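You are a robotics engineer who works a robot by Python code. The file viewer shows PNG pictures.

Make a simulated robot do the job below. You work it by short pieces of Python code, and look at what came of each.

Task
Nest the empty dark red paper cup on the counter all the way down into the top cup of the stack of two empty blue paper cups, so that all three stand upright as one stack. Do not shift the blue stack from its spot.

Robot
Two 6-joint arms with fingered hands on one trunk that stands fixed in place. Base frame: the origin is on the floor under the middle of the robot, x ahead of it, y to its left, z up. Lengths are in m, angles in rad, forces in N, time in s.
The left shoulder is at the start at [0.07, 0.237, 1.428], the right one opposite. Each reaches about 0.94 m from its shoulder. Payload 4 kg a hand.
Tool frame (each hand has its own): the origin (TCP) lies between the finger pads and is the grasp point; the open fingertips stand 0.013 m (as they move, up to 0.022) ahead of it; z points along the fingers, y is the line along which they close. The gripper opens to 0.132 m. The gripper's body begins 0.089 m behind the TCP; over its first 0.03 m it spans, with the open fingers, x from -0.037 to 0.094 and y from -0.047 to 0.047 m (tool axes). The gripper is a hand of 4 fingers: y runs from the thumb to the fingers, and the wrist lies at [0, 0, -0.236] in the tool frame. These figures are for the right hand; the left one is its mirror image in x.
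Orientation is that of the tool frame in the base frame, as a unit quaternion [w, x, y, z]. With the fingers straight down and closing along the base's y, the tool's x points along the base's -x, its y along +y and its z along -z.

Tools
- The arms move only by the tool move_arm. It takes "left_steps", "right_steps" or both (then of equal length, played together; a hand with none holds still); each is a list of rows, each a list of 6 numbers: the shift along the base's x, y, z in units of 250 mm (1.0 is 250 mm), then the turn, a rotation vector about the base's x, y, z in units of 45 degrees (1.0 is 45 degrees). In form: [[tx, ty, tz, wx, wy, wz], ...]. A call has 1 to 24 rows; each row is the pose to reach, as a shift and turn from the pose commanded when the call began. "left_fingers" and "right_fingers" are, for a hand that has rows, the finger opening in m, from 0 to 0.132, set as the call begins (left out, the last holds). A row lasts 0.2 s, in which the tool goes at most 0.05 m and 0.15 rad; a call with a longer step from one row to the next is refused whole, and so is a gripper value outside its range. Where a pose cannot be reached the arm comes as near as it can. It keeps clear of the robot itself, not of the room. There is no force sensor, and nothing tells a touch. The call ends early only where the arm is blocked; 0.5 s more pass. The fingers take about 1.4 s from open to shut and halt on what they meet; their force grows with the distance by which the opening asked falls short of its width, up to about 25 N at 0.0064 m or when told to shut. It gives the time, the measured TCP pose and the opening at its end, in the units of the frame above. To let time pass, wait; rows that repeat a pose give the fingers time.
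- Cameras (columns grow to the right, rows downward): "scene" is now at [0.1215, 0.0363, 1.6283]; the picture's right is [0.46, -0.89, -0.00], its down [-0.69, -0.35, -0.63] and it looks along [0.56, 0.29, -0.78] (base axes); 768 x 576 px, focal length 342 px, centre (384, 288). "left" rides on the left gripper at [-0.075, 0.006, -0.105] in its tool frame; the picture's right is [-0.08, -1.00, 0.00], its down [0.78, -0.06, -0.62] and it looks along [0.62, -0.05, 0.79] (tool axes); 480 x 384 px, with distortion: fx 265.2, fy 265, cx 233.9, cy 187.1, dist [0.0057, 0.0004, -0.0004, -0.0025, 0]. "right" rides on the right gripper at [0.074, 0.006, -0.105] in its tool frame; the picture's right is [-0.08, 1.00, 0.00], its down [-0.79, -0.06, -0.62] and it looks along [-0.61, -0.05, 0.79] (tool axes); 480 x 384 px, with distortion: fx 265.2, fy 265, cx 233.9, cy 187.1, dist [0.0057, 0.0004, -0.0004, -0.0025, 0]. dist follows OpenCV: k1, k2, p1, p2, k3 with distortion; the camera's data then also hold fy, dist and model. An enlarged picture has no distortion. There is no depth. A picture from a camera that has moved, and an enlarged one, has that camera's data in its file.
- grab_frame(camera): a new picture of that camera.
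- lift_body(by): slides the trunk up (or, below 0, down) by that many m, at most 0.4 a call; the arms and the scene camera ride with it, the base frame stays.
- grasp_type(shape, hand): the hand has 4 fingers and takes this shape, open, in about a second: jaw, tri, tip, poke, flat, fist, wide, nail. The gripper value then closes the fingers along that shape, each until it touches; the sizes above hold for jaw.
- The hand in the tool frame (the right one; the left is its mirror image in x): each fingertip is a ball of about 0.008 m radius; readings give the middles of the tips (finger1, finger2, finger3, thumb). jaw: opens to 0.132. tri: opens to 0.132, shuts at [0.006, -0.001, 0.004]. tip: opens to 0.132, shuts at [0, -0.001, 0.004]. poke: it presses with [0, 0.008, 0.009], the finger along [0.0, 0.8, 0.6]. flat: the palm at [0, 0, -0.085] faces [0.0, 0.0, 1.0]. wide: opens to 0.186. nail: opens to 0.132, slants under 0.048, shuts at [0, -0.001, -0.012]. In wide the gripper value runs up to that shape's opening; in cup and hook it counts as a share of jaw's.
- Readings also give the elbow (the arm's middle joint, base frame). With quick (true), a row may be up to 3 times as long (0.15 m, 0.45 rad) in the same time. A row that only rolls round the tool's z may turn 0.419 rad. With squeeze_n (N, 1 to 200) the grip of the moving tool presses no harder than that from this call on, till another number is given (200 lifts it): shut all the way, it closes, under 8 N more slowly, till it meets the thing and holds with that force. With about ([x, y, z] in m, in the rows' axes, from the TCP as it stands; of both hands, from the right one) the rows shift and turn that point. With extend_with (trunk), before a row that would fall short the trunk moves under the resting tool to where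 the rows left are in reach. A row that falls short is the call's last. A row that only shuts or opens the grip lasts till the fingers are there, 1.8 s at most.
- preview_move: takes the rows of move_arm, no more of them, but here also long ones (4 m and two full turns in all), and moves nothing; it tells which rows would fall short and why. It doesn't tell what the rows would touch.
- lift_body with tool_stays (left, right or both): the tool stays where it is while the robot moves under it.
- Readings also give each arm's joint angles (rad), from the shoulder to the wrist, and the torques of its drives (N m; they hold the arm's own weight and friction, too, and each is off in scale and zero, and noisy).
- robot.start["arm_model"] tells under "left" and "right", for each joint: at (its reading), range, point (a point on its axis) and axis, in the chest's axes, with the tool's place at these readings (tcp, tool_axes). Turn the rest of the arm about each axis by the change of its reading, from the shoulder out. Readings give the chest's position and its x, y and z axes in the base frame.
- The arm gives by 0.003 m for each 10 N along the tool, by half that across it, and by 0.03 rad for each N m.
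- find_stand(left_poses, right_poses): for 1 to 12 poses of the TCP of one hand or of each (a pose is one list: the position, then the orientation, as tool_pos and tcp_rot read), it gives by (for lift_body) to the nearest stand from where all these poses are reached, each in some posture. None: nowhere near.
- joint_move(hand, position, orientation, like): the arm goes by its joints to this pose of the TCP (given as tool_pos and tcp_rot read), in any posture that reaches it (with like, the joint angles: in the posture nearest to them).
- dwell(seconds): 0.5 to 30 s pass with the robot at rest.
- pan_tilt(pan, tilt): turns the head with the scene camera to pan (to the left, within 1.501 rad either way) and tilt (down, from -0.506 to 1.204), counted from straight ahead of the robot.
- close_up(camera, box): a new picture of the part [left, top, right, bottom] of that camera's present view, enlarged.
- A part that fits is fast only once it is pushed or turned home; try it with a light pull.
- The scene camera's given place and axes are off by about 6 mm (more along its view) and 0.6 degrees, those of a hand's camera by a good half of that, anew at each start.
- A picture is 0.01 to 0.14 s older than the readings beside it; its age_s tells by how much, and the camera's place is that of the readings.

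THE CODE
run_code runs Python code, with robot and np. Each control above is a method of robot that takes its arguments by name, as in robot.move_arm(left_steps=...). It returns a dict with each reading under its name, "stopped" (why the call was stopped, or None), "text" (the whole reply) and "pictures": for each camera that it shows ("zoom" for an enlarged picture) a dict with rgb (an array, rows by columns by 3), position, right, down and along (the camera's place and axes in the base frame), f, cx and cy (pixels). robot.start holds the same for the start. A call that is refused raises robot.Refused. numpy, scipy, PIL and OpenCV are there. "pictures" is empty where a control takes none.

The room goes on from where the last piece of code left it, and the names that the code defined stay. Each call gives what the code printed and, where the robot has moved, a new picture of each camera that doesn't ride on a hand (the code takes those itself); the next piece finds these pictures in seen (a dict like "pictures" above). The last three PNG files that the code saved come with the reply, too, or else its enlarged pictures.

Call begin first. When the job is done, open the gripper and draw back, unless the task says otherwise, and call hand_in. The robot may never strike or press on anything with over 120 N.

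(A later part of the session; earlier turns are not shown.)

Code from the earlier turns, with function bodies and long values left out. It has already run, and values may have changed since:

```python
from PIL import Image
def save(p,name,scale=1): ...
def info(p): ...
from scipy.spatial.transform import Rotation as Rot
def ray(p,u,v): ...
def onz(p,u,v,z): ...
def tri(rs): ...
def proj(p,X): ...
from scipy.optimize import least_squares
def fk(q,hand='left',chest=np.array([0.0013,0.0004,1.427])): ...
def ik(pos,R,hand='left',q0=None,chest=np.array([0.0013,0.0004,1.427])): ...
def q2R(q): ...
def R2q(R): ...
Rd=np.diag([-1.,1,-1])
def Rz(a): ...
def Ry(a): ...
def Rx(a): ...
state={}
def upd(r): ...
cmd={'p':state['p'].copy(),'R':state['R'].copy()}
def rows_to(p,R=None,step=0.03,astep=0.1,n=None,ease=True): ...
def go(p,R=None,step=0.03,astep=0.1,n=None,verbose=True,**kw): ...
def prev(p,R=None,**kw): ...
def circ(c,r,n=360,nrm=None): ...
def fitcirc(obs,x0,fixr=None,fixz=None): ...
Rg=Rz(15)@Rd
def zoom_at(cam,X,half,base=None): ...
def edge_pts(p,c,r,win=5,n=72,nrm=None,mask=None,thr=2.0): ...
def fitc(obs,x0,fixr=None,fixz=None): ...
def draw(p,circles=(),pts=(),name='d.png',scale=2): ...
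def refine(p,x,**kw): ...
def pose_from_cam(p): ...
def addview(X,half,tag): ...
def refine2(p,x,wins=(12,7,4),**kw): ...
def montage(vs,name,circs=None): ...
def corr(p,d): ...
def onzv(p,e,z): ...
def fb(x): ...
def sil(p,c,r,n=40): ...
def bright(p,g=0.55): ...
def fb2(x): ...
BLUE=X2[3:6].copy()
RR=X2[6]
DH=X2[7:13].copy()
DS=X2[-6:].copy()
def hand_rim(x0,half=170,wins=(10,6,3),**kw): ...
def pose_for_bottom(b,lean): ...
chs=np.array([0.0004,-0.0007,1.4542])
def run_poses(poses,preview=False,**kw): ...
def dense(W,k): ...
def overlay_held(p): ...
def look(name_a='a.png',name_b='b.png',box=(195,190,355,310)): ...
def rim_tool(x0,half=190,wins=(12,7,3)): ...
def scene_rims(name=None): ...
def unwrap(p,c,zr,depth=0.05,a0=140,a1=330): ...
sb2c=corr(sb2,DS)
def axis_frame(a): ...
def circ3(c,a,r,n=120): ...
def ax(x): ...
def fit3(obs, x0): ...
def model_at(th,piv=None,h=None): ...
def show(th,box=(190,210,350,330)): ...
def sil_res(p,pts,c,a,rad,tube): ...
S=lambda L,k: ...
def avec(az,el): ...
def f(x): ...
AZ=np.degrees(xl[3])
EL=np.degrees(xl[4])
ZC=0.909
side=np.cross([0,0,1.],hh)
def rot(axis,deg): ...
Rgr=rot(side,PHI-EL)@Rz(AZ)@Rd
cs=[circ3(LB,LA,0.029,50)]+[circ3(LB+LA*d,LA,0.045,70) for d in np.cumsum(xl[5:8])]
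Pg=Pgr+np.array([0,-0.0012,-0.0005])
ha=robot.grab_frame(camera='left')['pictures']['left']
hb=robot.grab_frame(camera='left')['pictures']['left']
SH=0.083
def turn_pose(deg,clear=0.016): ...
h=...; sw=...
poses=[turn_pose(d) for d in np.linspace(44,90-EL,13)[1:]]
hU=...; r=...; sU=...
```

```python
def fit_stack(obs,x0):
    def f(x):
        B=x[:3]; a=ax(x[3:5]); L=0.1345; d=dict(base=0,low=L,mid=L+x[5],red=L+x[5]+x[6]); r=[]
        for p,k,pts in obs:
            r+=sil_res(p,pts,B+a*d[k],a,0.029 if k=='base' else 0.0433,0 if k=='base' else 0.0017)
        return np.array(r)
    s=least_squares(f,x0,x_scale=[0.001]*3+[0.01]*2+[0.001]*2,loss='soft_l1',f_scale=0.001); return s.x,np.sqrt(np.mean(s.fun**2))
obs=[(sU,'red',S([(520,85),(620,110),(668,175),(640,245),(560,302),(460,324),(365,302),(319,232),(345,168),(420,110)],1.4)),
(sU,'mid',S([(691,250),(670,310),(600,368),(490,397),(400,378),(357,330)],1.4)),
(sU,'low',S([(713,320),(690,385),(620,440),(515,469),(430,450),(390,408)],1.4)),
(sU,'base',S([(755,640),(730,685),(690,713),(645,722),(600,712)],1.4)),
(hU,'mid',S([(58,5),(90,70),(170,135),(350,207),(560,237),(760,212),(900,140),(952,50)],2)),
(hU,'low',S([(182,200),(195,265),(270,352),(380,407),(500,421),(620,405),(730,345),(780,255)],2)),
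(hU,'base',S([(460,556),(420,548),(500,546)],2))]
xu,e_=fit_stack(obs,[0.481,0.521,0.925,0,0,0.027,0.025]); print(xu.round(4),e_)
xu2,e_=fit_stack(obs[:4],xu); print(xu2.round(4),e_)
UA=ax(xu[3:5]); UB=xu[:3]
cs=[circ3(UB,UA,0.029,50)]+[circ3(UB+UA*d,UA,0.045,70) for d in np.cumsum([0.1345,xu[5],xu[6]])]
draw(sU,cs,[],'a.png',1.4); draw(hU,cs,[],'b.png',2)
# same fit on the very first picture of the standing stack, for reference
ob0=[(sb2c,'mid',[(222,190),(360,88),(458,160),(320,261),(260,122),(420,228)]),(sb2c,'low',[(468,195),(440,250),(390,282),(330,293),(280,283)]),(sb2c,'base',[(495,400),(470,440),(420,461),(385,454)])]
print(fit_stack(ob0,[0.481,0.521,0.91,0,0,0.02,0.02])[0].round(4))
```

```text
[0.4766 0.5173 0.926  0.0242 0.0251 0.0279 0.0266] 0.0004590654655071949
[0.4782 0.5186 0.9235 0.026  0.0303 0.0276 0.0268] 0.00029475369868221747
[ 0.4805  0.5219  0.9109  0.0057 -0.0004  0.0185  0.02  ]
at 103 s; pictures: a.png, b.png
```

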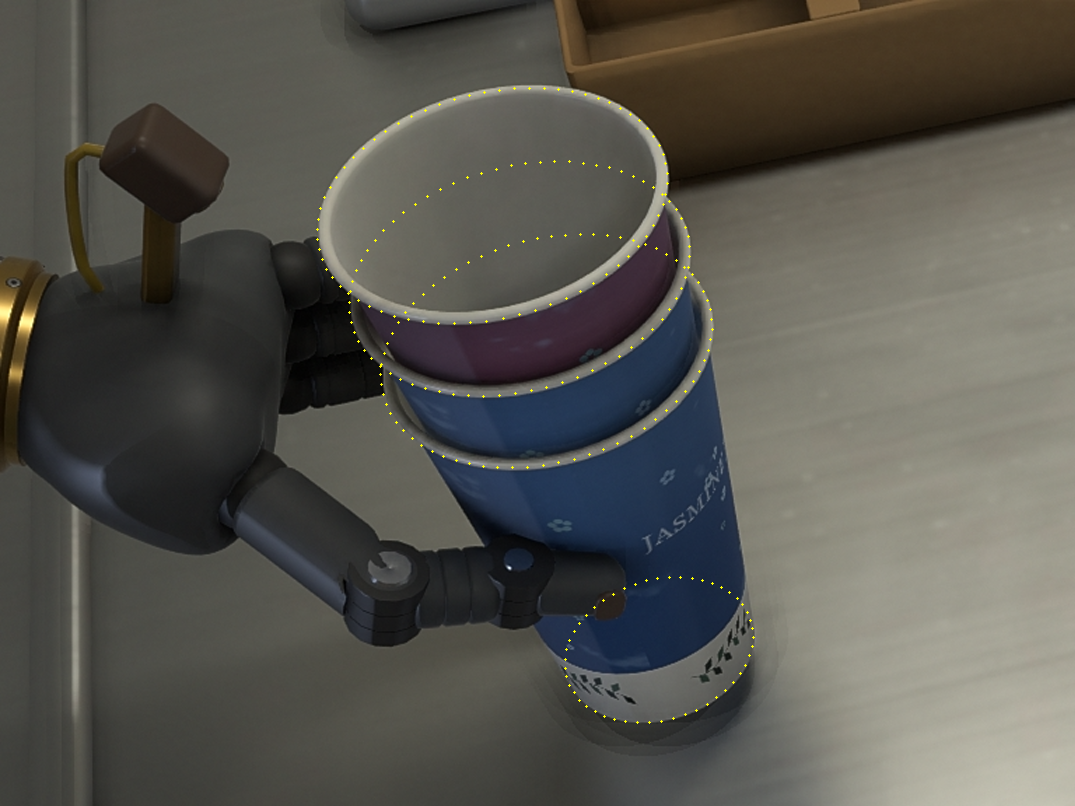

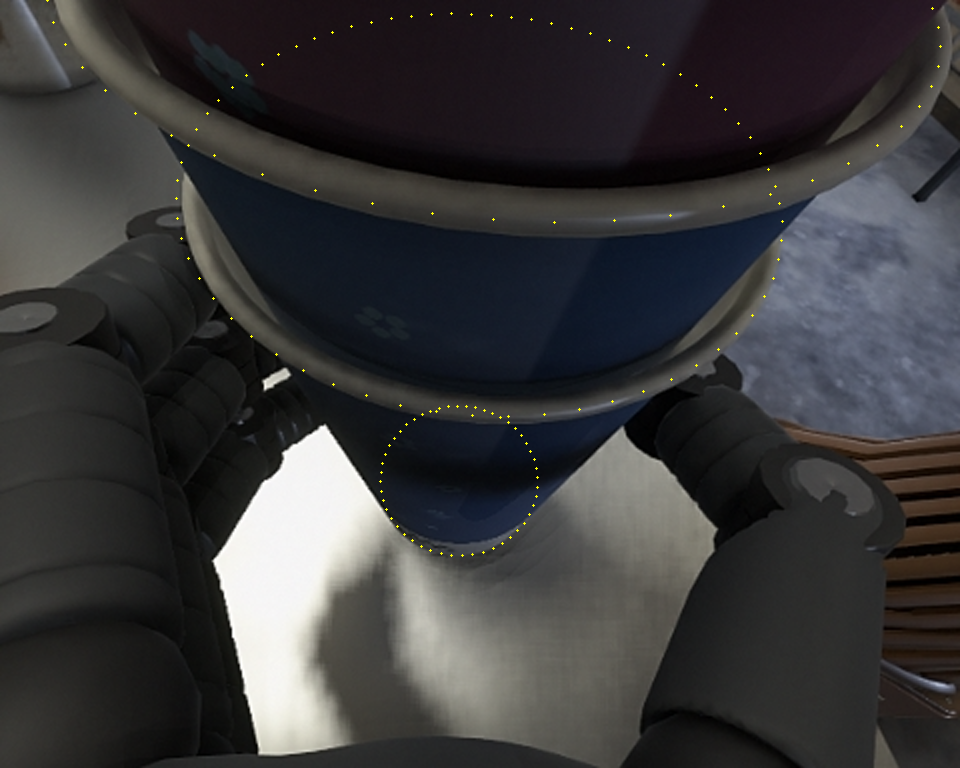

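```python
UA=ax([0.024,0.027]); UB=np.array([0.477,0.5177,0.9255])
Rc=Rot.align_vectors([[0,0,1.]],[UA])[0].as_matrix()
off=Rc@(UB-cmd['p']); Rs=Rc@cmd['R']
tgt=np.array([0.4808,0.5217,0.918])-off; print(tgt,off)
r=go(tgt,Rs,n=4)
sU=corr(robot.close_up(camera='scene',box=[208,222,336,318])['pictures']['zoom'],DS)
B=np.array([0.4808,0.5217,0.918]); cs=[circ(B,0.029,50)]+[circ(B+[0,0,d],0.045,70) for d in np.cumsum([0.1345,xu[5],xu[6]])]
draw(sU,cs,[],'c.png',1.4)
r=go(tgt-[0,0,0.0095],Rs,n=6)
sU=corr(robot.close_up(camera='scene',box=[208,222,336,318])['pictures']['zoom'],DS)
B=np.array([0.4808,0.5217,0.9105]); cs=[circ(B,0.029,50)]+[circ(B+[0,0,d],0.045,70) for d in np.cumsum([0.1345,xu[5],xu[6]])]
draw(sU,cs,[],'a.png',1.4)
hU2=corr(robot.grab_frame(camera='left')['pictures']['left'],DH); draw(hU2,[],[],'b.png',2); print(r['left_fingertips'])
```

```text
[0.48302193 0.52218858 1.00062033] [-0.00222193 -0.00048858 -0.08262033]
pos [0.4828 0.5245 1.0017] err [-0.0002  0.0023  0.0011] roterr [-0.005  0.001 -0.003] w 0.0648 q [ 0.093  0.874  0.     0.81   2.197 -1.47  -0.405] chest [0.0004 0.0002 1.4543]
pos [0.4829 0.5236 0.9927] err [-0.0001  0.0014  0.0016] roterr [-0.004  0.001  0.   ] w 0.0647 q [ 0.119  0.855  0.     0.763  2.169 -1.485 -0.426] chest [ 0.0002 -0.0001  1.4543]
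[[-0.0231, 0.0394, 0.0061], [-0.0002, 0.038, 0.0057], [0.023, 0.0359, 0.0047], [-0.0004, -0.0455, 0.0044]]
at 106 s; pictures: scene, c.png, a.png, b.png
```

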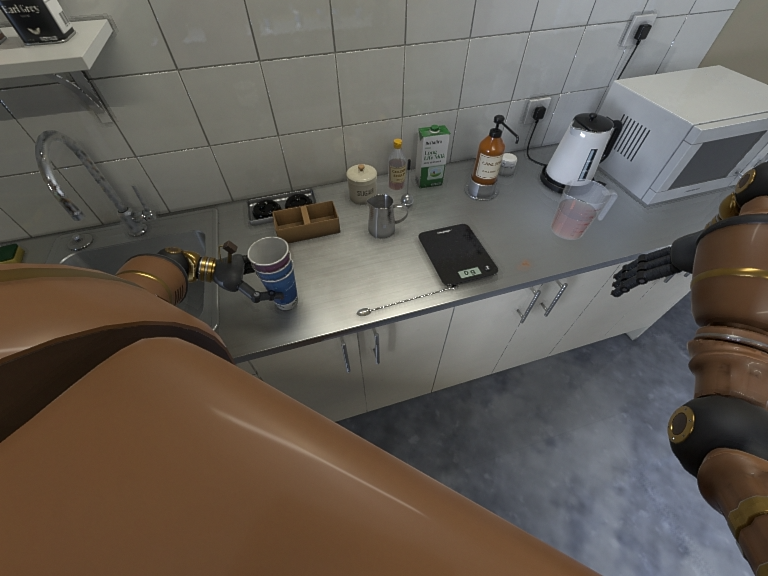

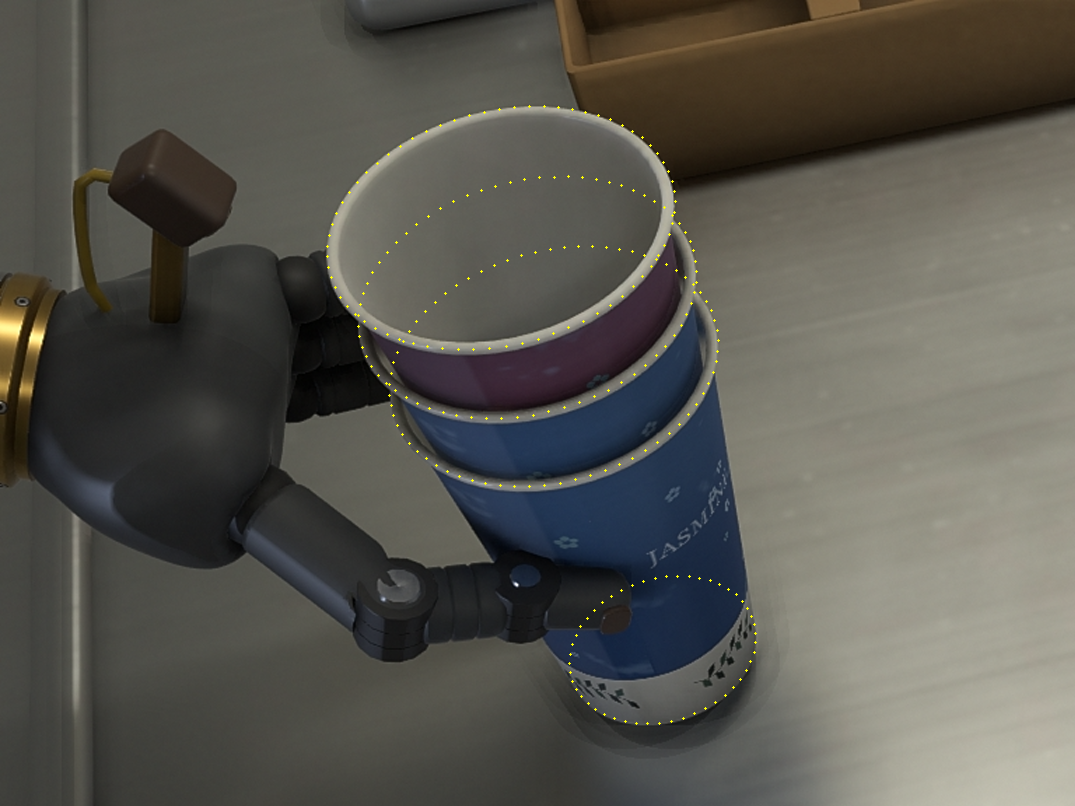

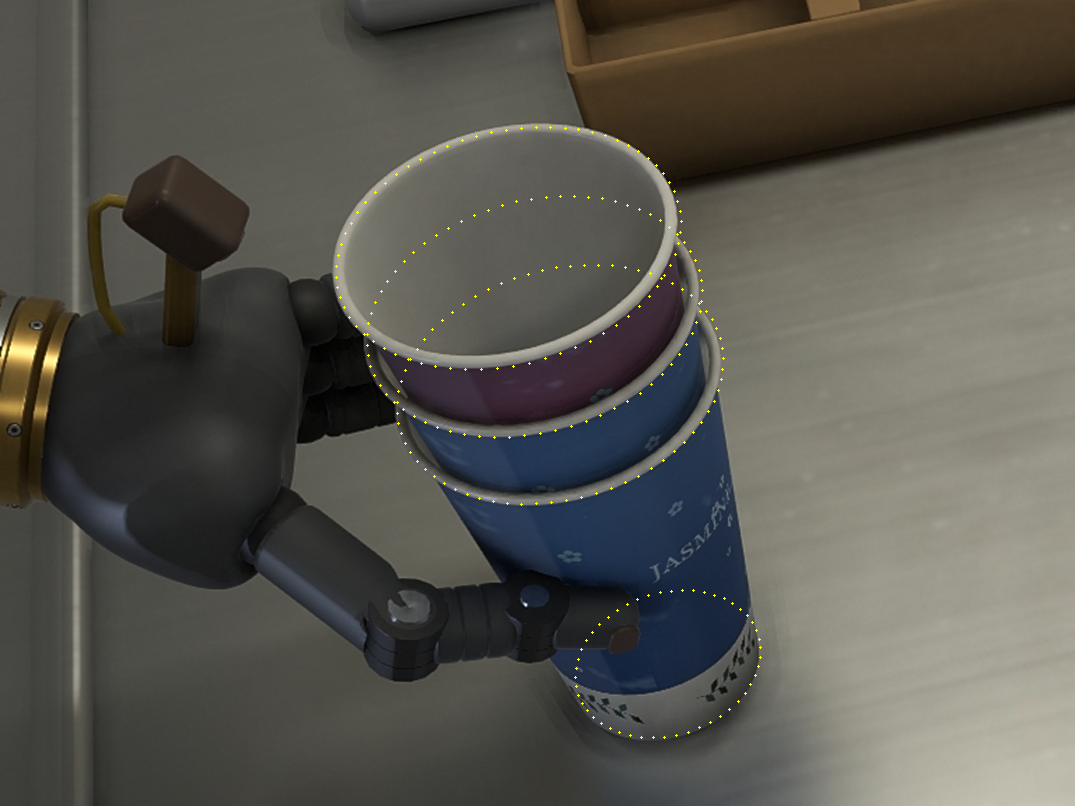

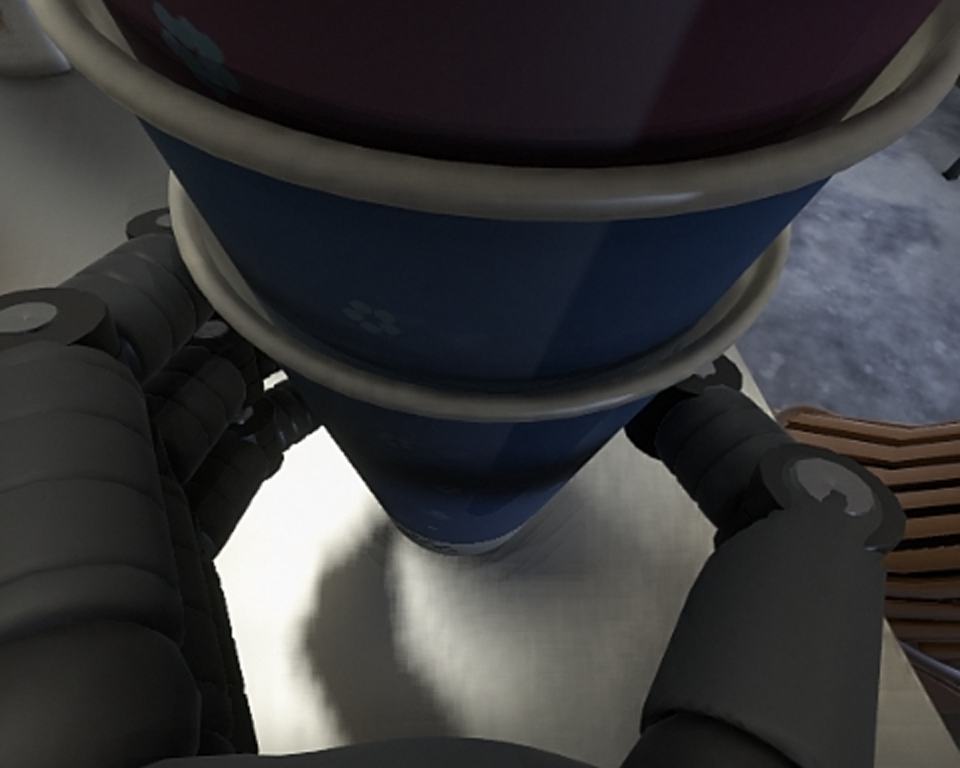

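```python
r=go(cmd['p'],n=2,left_fingers=0.08)
r=go(cmd['p'],n=3,left_fingers=0.125)
r=go(cmd['p']-cmd['R'][:,2]*0.05+[0,0,0.0],step=0.012)
def stack_pic(name='a.png',gaps=None):
    sU=corr(robot.close_up(camera='scene',box=[208,218,336,314])['pictures']['zoom'],DS)
    B=np.array([0.4808,0.5217,0.9105]); cs=[circ(B,0.029,50)]
    if gaps: cs+=[circ(B+[0,0,d],0.045,70) for d in np.cumsum([0.1345]+gaps)]
    draw(sU,cs,[],name,1.4); return sU
sU=stack_pic(gaps=[0.0278,0.0267]); scene_rims()
hU2=corr(robot.grab_frame(camera='left')['pictures']['left'],DH); draw(hU2,[],[],'b.png',2)
```

```text
pos [0.4832 0.5236 0.9927] err [0.0002 0.0014 0.0016] roterr [-0.004  0.001  0.   ] w 0.0796 q [ 0.119  0.855  0.     0.764  2.169 -1.485 -0.428] chest [0.0002 0.0002 1.4543]
pos [0.4831 0.5236 0.9928] err [0.0001 0.0014 0.0017] roterr [-0.004  0.001  0.   ] w 0.1247 q [ 0.119  0.855  0.     0.764  2.169 -1.485 -0.428] chest [0.0002 0.0001 1.4543]
pos [0.4566 0.5646 1.0101] err [-0.0009  0.0032  0.0014] roterr [-0.004  0.001  0.   ] w 0.1247 q [ 0.127  0.918  0.     0.668  2.208 -1.58  -0.471] chest [-0.      0.0003  1.4543]
rim heights [[1.0426, 1.0696, 1.0986], [1.044, 1.071, 1.0996], [1.0454, 1.052, 1.0724, 1.101]]
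at 111 s; pictures: scene, a.png, b.png
```

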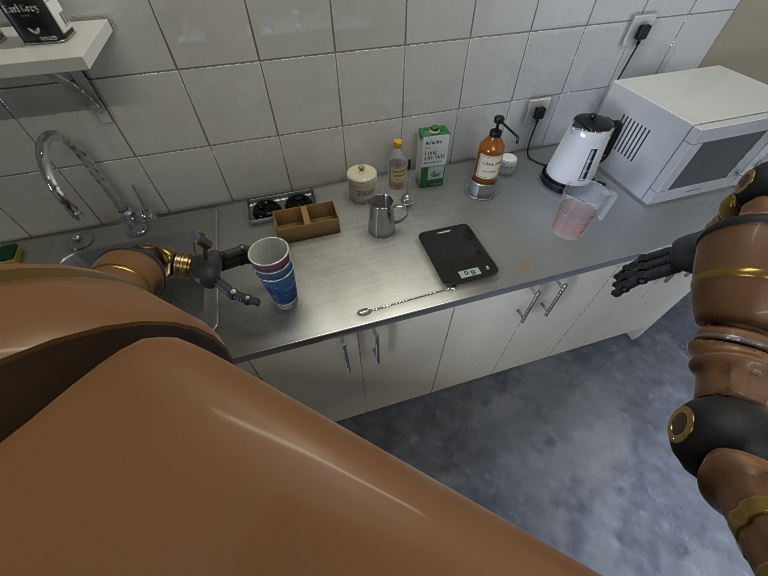

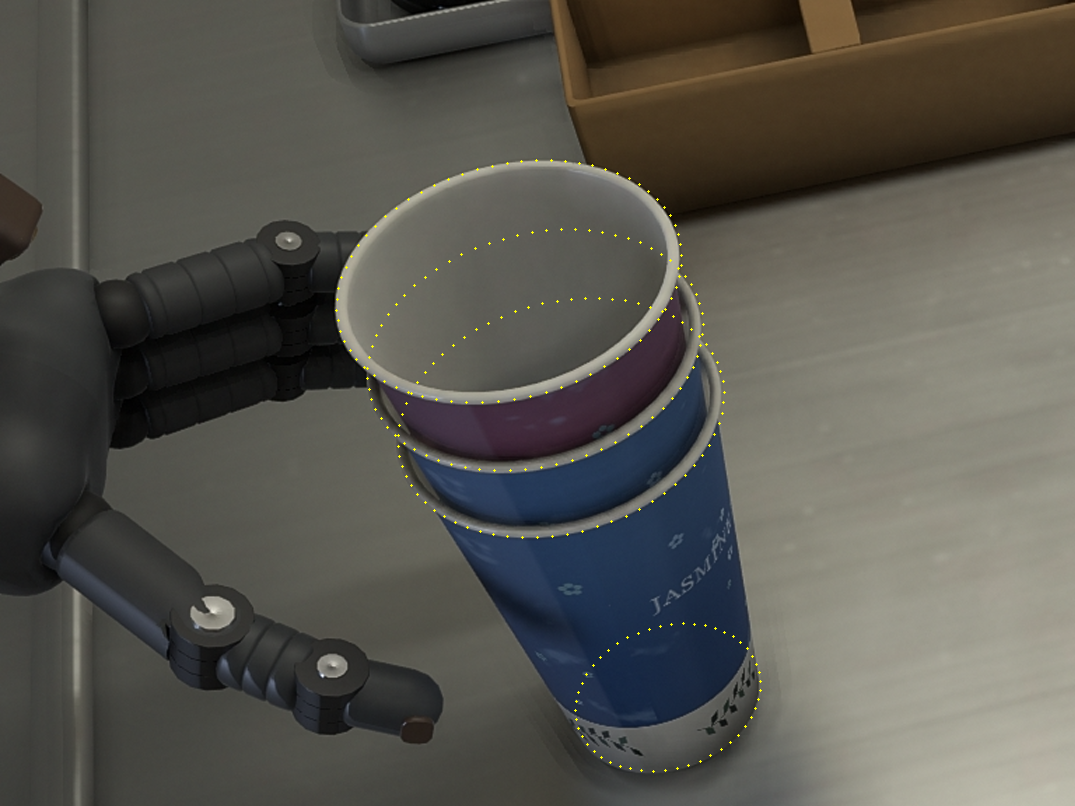

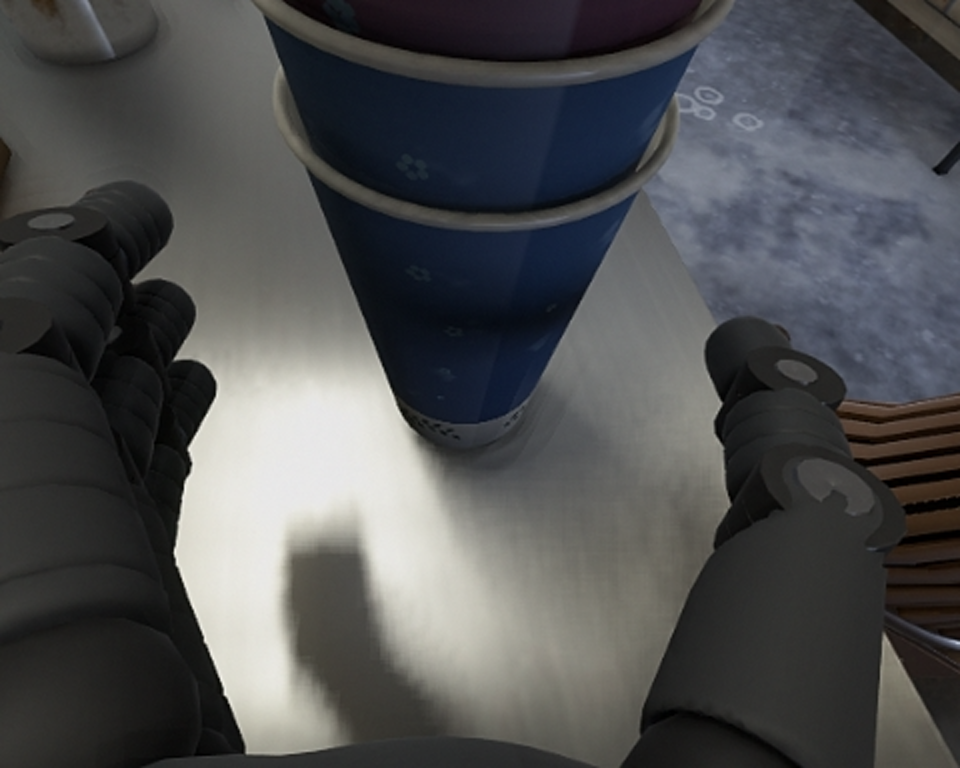

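```python
from scipy.spatial.transform import Slerp
def seg(p0,R0,p1,R1,n):
    sl=Slerp([0,1],Rot.from_matrix(np.array([R0,R1]))); return [(np.array(p0)+(np.array(p1)-np.array(p0))*i/n,sl(i/n).as_matrix()) for i in range(1,n+1)]
pa=cmd['p']+np.array([0.01,0.02,0.14]); Ra=cmd['R']
pb=np.array([0.50,0.56,1.155]); Rb=Rz(AZ)@Rd
P1=seg(cmd['p'],cmd['R'],pa,Ra,7)+seg(pa,Ra,pb,Rb,14)
q=state['q']
for p,R in P1:
    q,e,er=ik(p,R,chest=chs,q0=q); pts=fk(q,chest=chs)[2]; print(p.round(3),q.round(2),round(e,4),pts[3].round(2),pts[5].round(2))
r=run_poses(P1,preview=True)
```

```text
[0.459 0.564 1.029] [ 0.07  0.96  0.    0.76  2.27 -1.54 -0.43] 0.0 [0.12 0.53 1.25] [0.34 0.75 1.11]
[0.46  0.567 1.049] [ 0.03  1.    0.    0.83  2.32 -1.52 -0.39] 0.0 [0.11 0.54 1.26] [0.34 0.75 1.13]
[0.462 0.57  1.069] [-0.01  1.05  0.    0.88  2.38 -1.5  -0.36] 0.0 [0.1  0.55 1.28] [0.34 0.76 1.15]
[0.463 0.573 1.089] [-0.05  1.1   0.    0.93  2.43 -1.47 -0.34] 0.0 [0.09 0.55 1.29] [0.34 0.76 1.17]
[0.465 0.576 1.109] [-0.09  1.15  0.    0.97  2.49 -1.46 -0.32] 0.0 [0.09 0.56 1.3 ] [0.34 0.76 1.19]
[0.466 0.579 1.129] [-0.13  1.2   0.    1.01  2.55 -1.44 -0.31] 0.0 [0.08 0.57 1.32] [0.35 0.76 1.21]
[0.467 0.581 1.149] [-0.16  1.25  0.    1.04  2.62 -1.42 -0.31] 0.0 [0.08 0.58 1.34] [0.35 0.77 1.23]
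[0.47  0.58  1.149] [-0.23  1.32  0.    1.11  2.63 -1.34 -0.29] 0.0 [0.08 0.58 1.36] [0.35 0.76 1.25]
[0.472 0.578 1.15 ] [-0.32  1.41  0.    1.17  2.65 -1.26 -0.27] 0.0 [0.08 0.59 1.39] [0.36 0.75 1.27]
[0.474 0.577 1.15 ] [-0.51  1.57  0.    1.23  2.82 -1.15 -0.34] 0.0 [0.1  0.59 1.44] [0.37 0.74 1.29]
[0.477 0.575 1.15 ] [-0.45  1.57  0.    1.26  2.68 -1.13 -0.23] 0.0021 [0.1  0.59 1.44] [0.38 0.73 1.3 ]
[0.479 0.574 1.151] [-0.4   1.57  0.    1.3   2.54 -1.12 -0.12] 0.0033 [0.1  0.59 1.44] [0.39 0.72 1.32]
[0.481 0.572 1.151] [-0.35  1.57  0.    1.34  2.4  -1.11  0.  ] 0.0035 [0.1  0.59 1.44] [0.41 0.7  1.33]
[0.484 0.571 1.152] [-0.31  1.57  0.    1.39  2.26 -1.11  0.12] 0.0027 [0.1  0.59 1.45] [0.41 0.69 1.35]
[0.486 0.569 1.152] [-0.27  1.57  0.    1.45  2.12 -1.12  0.24] 0.0008 [0.1  0.59 1.45] [0.42 0.67 1.36]
[0.488 0.568 1.153] [-0.4   1.72  0.    1.48  2.21 -1.02  0.26] 0.0 [0.12 0.59 1.49] [0.43 0.65 1.37]
[0.491 0.566 1.153] [-0.48  1.83  0.    1.51  2.23 -0.96  0.3 ] 0.0 [0.14 0.58 1.52] [0.45 0.63 1.38]
[0.493 0.565 1.154] [-0.54  1.92  0.    1.53  2.22 -0.93  0.36] 0.0 [0.16 0.57 1.54] [0.46 0.62 1.38]
[0.495 0.563 1.154] [-0.59  2.01  0.    1.54  2.21 -0.91  0.42] 0.0 [0.18 0.56 1.56] [0.47 0.6  1.39]
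[0.498 0.562 1.155] [-0.64  2.09  0.    1.55  2.2  -0.89  0.49] 0.0 [0.2  0.55 1.58] [0.49 0.58 1.39]
[0.5   0.56  1.155] [-0.69  2.18  0.    1.56  2.19 -0.89  0.55] 0.0 [0.22 0.53 1.59] [0.5  0.56 1.39]
left hand would fall short: row 11, 12, 13, 14, 15, 16, 17, 18 (row 11: the arm can't take that pose from this posture; short by 0.002 m and 0.07 rad; another posture of the arm reaches the last pose; with extend_with the robot looks for a place from which the rows are in reach)
left fingertips at the last pose, as now bent (base frame): [[0.571, 0.58, 1.151], [0.56, 0.6, 1.15], [0.547, 0.619, 1.151], [0.439, 0.523, 1.152]]
at 111 s; pictures: scene
```

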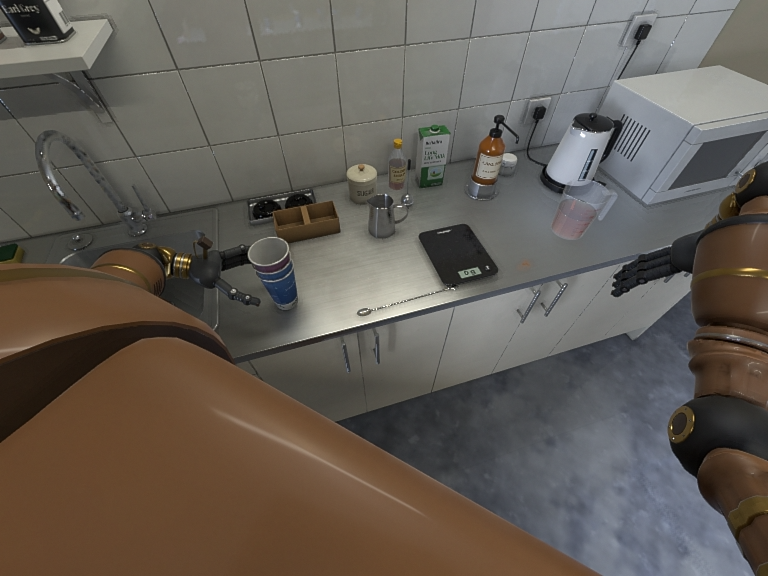

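```python
pa=np.array([0.475,0.585,1.155])
qa,e,_=ik(pa,Ra,chest=chs,q0=state['q']); qb,e2,_=ik(np.array([0.50,0.525,1.15]),Rz(-40)@Rd,chest=chs,q0=[0.3,0.95,0,1.7,1,-1.9,0.9]); print(qa.round(2),qb.round(2),e,e2)
P0=seg(cmd['p'],cmd['R'],pa,Ra,7)
tipsT=np.array(state['r']['left_fingertips'])
P2=[]
for i in range(1,19):
    q=qa+(qb-qa)*i/18; p,R,pts=fk(q,chest=chs); P2.append((p,R)); print(p.round(3),(tipsT@R.T+p)[:,2].min().round(3),pts[5].round(2))
```

```text
[-0.1   1.23  0.    1.01  2.56 -1.45 -0.27] [ 0.38  0.91  0.    1.64  0.94 -1.99  0.94] 3.692506497187633e-12 5.172998336840923e-08
[0.471 0.567 1.147] 1.122 [0.37 0.76 1.24]
[0.467 0.551 1.139] 1.111 [0.38 0.75 1.24]
[0.463 0.538 1.131] 1.101 [0.39 0.73 1.24]
[0.46  0.526 1.124] 1.091 [0.4  0.72 1.25]
[0.457 0.516 1.118] 1.083 [0.41 0.71 1.25]
[0.455 0.509 1.113] 1.076 [0.42 0.69 1.26]
[0.454 0.503 1.108] 1.07 [0.43 0.68 1.27]
[0.453 0.499 1.104] 1.066 [0.44 0.66 1.27]
[0.454 0.497 1.102] 1.063 [0.45 0.65 1.28]
[0.456 0.497 1.1  ] 1.063 [0.46 0.64 1.29]
[0.459 0.498 1.101] 1.064 [0.47 0.62 1.3 ]
[0.463 0.499 1.102] 1.068 [0.48 0.61 1.31]
[0.468 0.502 1.106] 1.075 [0.48 0.59 1.32]
[0.473 0.506 1.111] 1.084 [0.49 0.58 1.33]
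[0.48  0.51  1.118] 1.095 [0.49 0.57 1.35]
[0.486 0.515 1.127] 1.109 [0.5  0.55 1.36]
[0.493 0.52  1.137] 1.126 [0.5  0.54 1.37]
[0.5   0.525 1.15 ] 1.144 [0.5  0.52 1.39]
at 111 s; pictures: none, as the robot has not moved
```

```python
Rb=Rz(-40)@Rd; sl=Slerp([0,1],Rot.from_matrix(np.array([Ra,Rb])))
pa=np.array([0.475,0.585,1.165]); 
P0=seg(cmd['p'],cmd['R'],pa,Ra,7)
P2=seg(pa,Ra,[0.54,0.52,1.165],sl(0.2).as_matrix(),5)+seg([0.54,0.52,1.165],sl(0.2).as_matrix(),[0.545,0.50,1.16],sl(0.65).as_matrix(),9)+seg([0.545,0.50,1.16],sl(0.65).as_matrix(),[0.49,0.523,1.15],Rb,8)
q=qa
for p,R in P2:
    q,e,er=ik(p,R,chest=chs,q0=q); pts=fk(q,chest=chs)[2]; print(p.round(3),q.round(2),round(e,4),(tipsT@R.T+p)[:,2].min().round(3),pts[5].round(2))
r=run_poses(P0,preview=True)
if 'every row is in reach' in r['text']:
    r=run_poses(P0); r=run_poses(P2,preview=True)
```

```text
[0.488 0.572 1.165] [-0.14  1.29  0.    1.11  2.58 -1.36 -0.22] 0.0 1.144 [0.37 0.75 1.26]
[0.501 0.559 1.165] [-0.14  1.29  0.    1.18  2.52 -1.29 -0.14] 0.0 1.143 [0.38 0.73 1.27]
[0.514 0.546 1.165] [-0.1   1.29  0.    1.23  2.43 -1.24 -0.05] 0.0 1.143 [0.4  0.72 1.28]
[0.527 0.533 1.165] [-0.05  1.26  0.    1.28  2.32 -1.22  0.05] 0.0 1.143 [0.41 0.7  1.29]
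[0.54  0.52  1.165] [ 0.01  1.22  0.    1.33  2.18 -1.21  0.17] 0.0 1.143 [0.43 0.68 1.3 ]
[0.541 0.518 1.164] [ 0.01  1.24  0.    1.37  2.12 -1.2   0.24] 0.0 1.142 [0.43 0.67 1.31]
[0.541 0.516 1.164] [ 0.02  1.25  0.    1.4   2.05 -1.2   0.33] 0.0 1.142 [0.44 0.66 1.32]
[0.542 0.513 1.163] [ 0.04  1.24  0.    1.44  1.96 -1.21  0.41] 0.0 1.142 [0.44 0.65 1.33]
[0.542 0.511 1.163] [ 0.07  1.23  0.    1.47  1.87 -1.24  0.49] 0.0 1.142 [0.45 0.64 1.34]
[0.543 0.509 1.162] [ 0.11  1.21  0.    1.49  1.77 -1.29  0.57] 0.0 1.142 [0.45 0.62 1.35]
[0.543 0.507 1.162] [ 0.15  1.18  0.    1.52  1.67 -1.35  0.65] 0.0 1.142 [0.46 0.61 1.36]
[0.544 0.504 1.161] [ 0.2   1.14  0.    1.54  1.57 -1.42  0.71] 0.0 1.142 [0.47 0.6  1.36]
[0.544 0.502 1.161] [ 0.24  1.1   0.    1.55  1.47 -1.5   0.77] 0.0 1.143 [0.47 0.59 1.37]
[0.545 0.5   1.16 ] [ 0.29  1.05  0.    1.57  1.37 -1.58  0.81] 0.0 1.143 [0.48 0.58 1.38]
[0.538 0.503 1.159] [ 0.29  1.05  0.    1.59  1.33 -1.62  0.85] 0.0 1.143 [0.48 0.57 1.38]
[0.531 0.506 1.158] [ 0.3   1.04  0.    1.6   1.29 -1.67  0.88] 0.0 1.143 [0.48 0.56 1.38]
[0.524 0.509 1.156] [ 0.3   1.03  0.    1.62  1.24 -1.71  0.9 ] 0.0 1.143 [0.48 0.56 1.38]
[0.518 0.512 1.155] [ 0.31  1.02  0.    1.64  1.19 -1.76  0.92] 0.0 1.143 [0.48 0.55 1.39]
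[0.511 0.514 1.154] [ 0.32  1.01  0.    1.65  1.15 -1.81  0.94] 0.0 1.143 [0.49 0.54 1.39]
[0.504 0.517 1.152] [ 0.32  0.99  0.    1.66  1.1  -1.87  0.95] 0.0 1.144 [0.49 0.54 1.39]
[0.497 0.52  1.151] [ 0.33  0.97  0.    1.67  1.04 -1.92  0.96] 0.0 1.144 [0.49 0.53 1.39]
[0.49  0.523 1.15 ] [ 0.34  0.96  0.    1.68  0.99 -1.97  0.97] 0.0 1.144 [0.49 0.52 1.39]
every row is in reach
left fingertips at the last pose, as now bent (base frame): [[0.54, 0.613, 1.188], [0.538, 0.62, 1.166], [0.533, 0.628, 1.145], [0.416, 0.545, 1.163]]
pos [0.4741 0.5844 1.1684] err [-0.0009 -0.0006  0.0034] roterr [-0.002  0.002 -0.002] w 0.1247 q [-0.15   1.281  0.     1.045  2.632 -1.428 -0.274] chest [ 0.0001 -0.0001  1.4543]
every row is in reach
left fingertips at the last pose, as now bent (base frame): [[0.552, 0.564, 1.146], [0.535, 0.579, 1.145], [0.517, 0.594, 1.146], [0.444, 0.469, 1.147]]
at 112 s; pictures: scene
```

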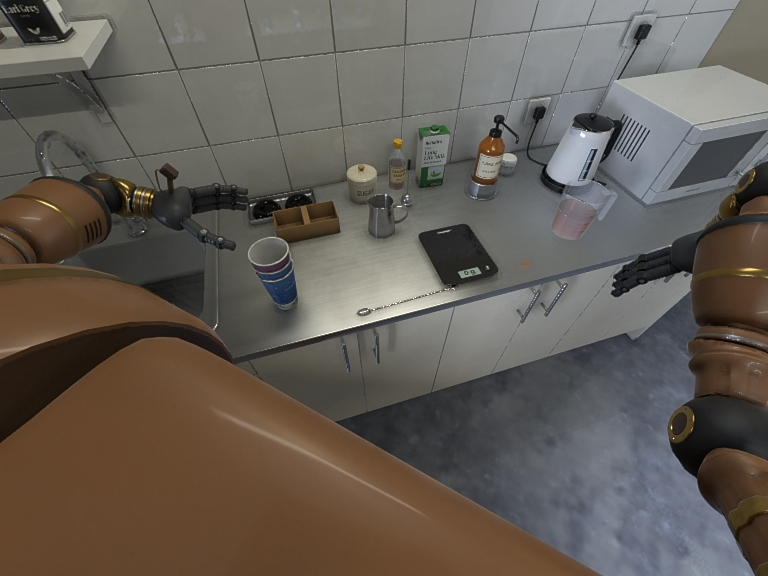

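```python
r=run_poses(P2)
r=go([0.481,0.5205,1.135],Rg,astep=0.12)
z,e,x,t=rim_tool([0.4808,0.5217,1.099],half=160); draw(z,[circ(x[:3],RR,90)],e,'b.png')
sU=stack_pic(); scene_rims()
```

```text
pos [0.4896 0.5242 1.1529] err [-0.0004  0.0012  0.0029] roterr [-0.001 -0.002  0.007] w 0.1247 q [ 0.337  0.962  0.     1.684  0.998 -1.97   0.981] chest [-0.0001  0.0001  1.4543]
pos [0.4804 0.5223 1.1368] err [-0.0006  0.0018  0.0018] roterr [ 0.006 -0.001  0.003] w 0.1247 q [ 0.269  0.99   0.     1.714  1.025 -1.915  1.962] chest [0.0001 0.0001 1.4543]
rim [0.4817 0.5236 1.0985 0.045 ] 0.0001 71 in tool [-0.      0.0009  0.037 ] tool by cam [0.4819 0.5226 1.1355]
rim heights [[1.0426, 1.0696, 1.0972], [1.044, 1.071, 1.0988], [1.0456, 1.0726, 1.101]]
at 119 s; pictures: scene, b.png, a.png
```

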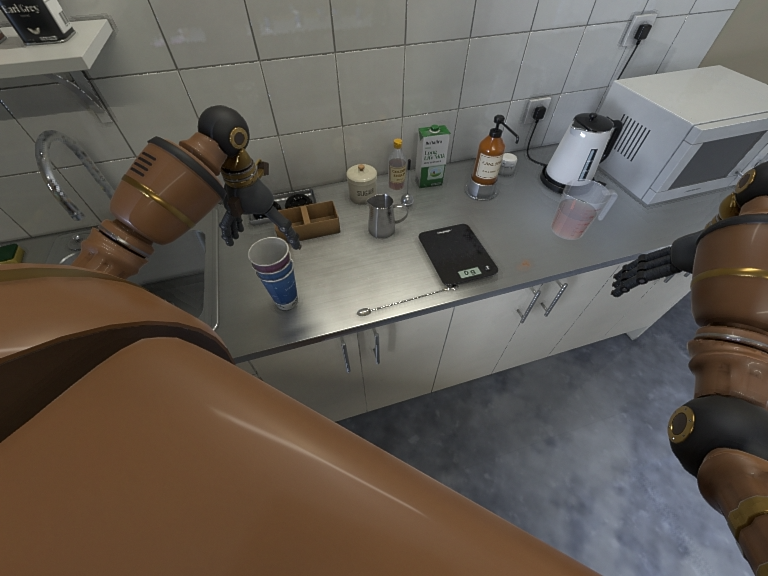

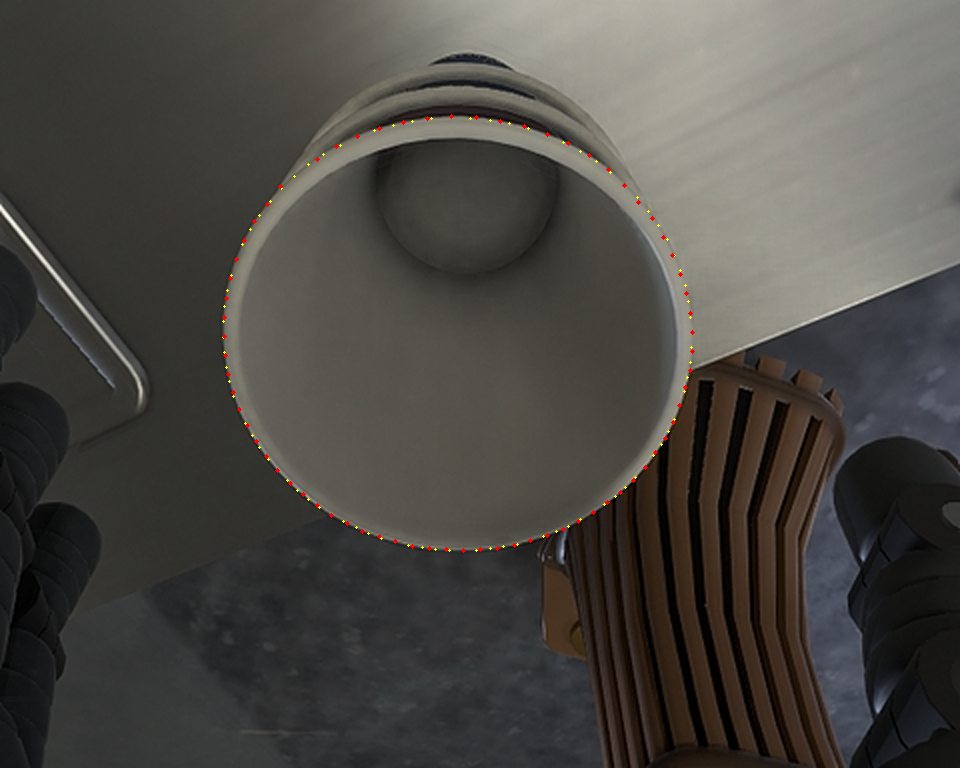

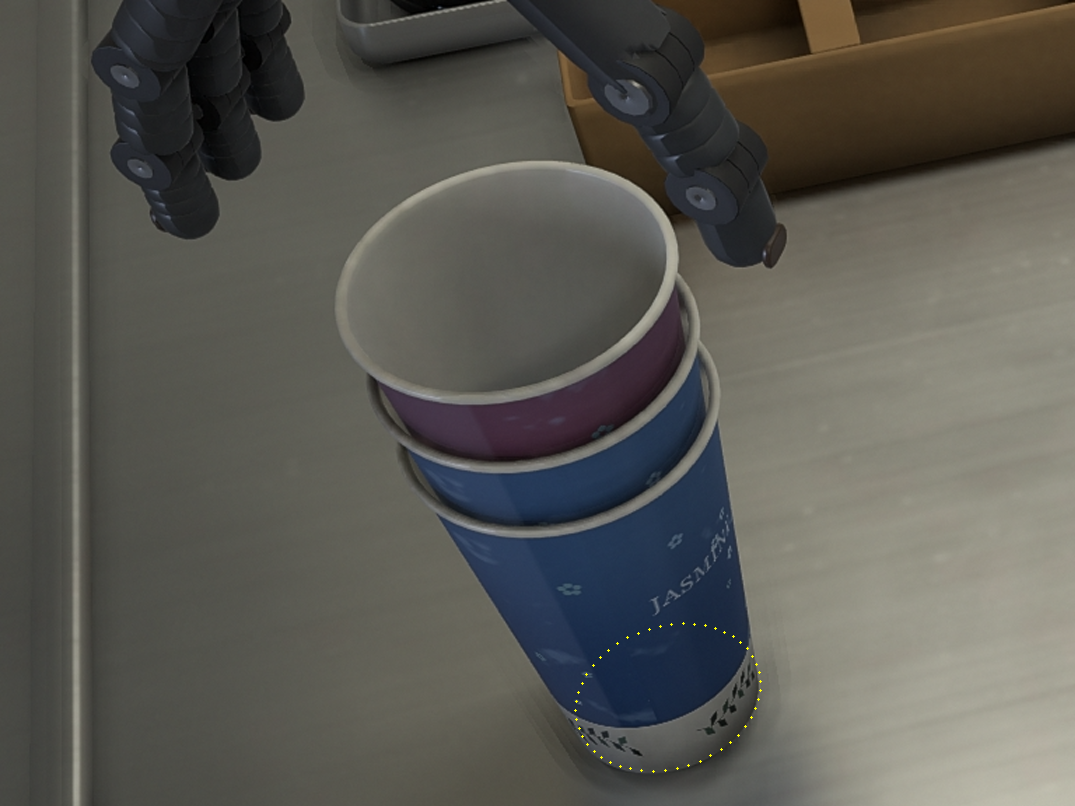

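```python
xy=[0.4806,0.5228]
r=go([*xy,1.093],Rg,step=0.012,left_fingers=0.105)
z,e,x,t=rim_tool([0.4812,0.523,1.0985])
r=go(cmd['p'],n=1,left_fingers=0.0,squeeze_n=3); r=go(cmd['p'],n=4); print(r['left_fingertips']); scene_rims('c.png')
r=go([*xy,1.100],Rg,n=5); print(r['left_fingertips']); scene_rims('a.png')
h=corr(robot.close_up(camera='left',box=[90,30,390,270])['pictures']['zoom'],DH); save(h,'b.png',2)
```

```text
pos [0.4798 0.5251 1.0947] err [-0.0008  0.0023  0.0017] roterr [ 0.004 -0.001  0.001] w 0.1059 q [ 0.211  0.948  0.     1.674  0.965 -1.841  1.922] chest [0.0001 0.0003 1.4543]
rim [0.481  0.5222 1.0996 0.045 ] 8e-05 71 in tool [ 0.0001 -0.0018 -0.0059] tool by cam [0.4806 0.524  1.0937]
pos [0.4793 0.5246 1.0946] err [-0.0013  0.0018  0.0016] roterr [ 0.006 -0.001  0.001] w 0.0737 q [ 0.209  0.948  0.     1.677  0.965 -1.84   1.923] chest [0.0002 0.0001 1.4543]
pos [0.4794 0.5245 1.0954] err [-0.0012  0.0017  0.0024] roterr [ 0.004 -0.001  0.001] w 0.0719 q [ 0.208  0.948  0.     1.677  0.967 -1.84   1.923] chest [0.0002 0.0001 1.4543]
[[-0.023, 0.0396, 0.0051], [-0.0004, 0.0454, 0.0046], [0.0233, 0.0412, 0.0047], [0.0004, -0.0493, 0.0032]]
rim heights [[1.0416, 1.0688, 1.097], [1.043, 1.0706, 1.0998], [1.044, 1.051, 1.0718, 1.102]]
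pos [0.4801 0.5237 1.1013] err [-0.0005  0.0009  0.0013] roterr [ 0.006 -0.001  0.001] w 0.0706 q [ 0.216  0.958  0.     1.686  0.977 -1.852  1.93 ] chest [0.0001 0.0001 1.4543]
[[-0.0232, 0.0397, 0.0049], [-0.0004, 0.0454, 0.0046], [0.0229, 0.04, 0.0055], [0.0, -0.0477, 0.0032]]
rim heights [[1.0426, 1.0696, 1.1042], [1.0438, 1.0714, 1.1068], [1.0448, 1.0514, 1.0722]]
at 125 s; pictures: scene, c.png, a.png, b.png
```

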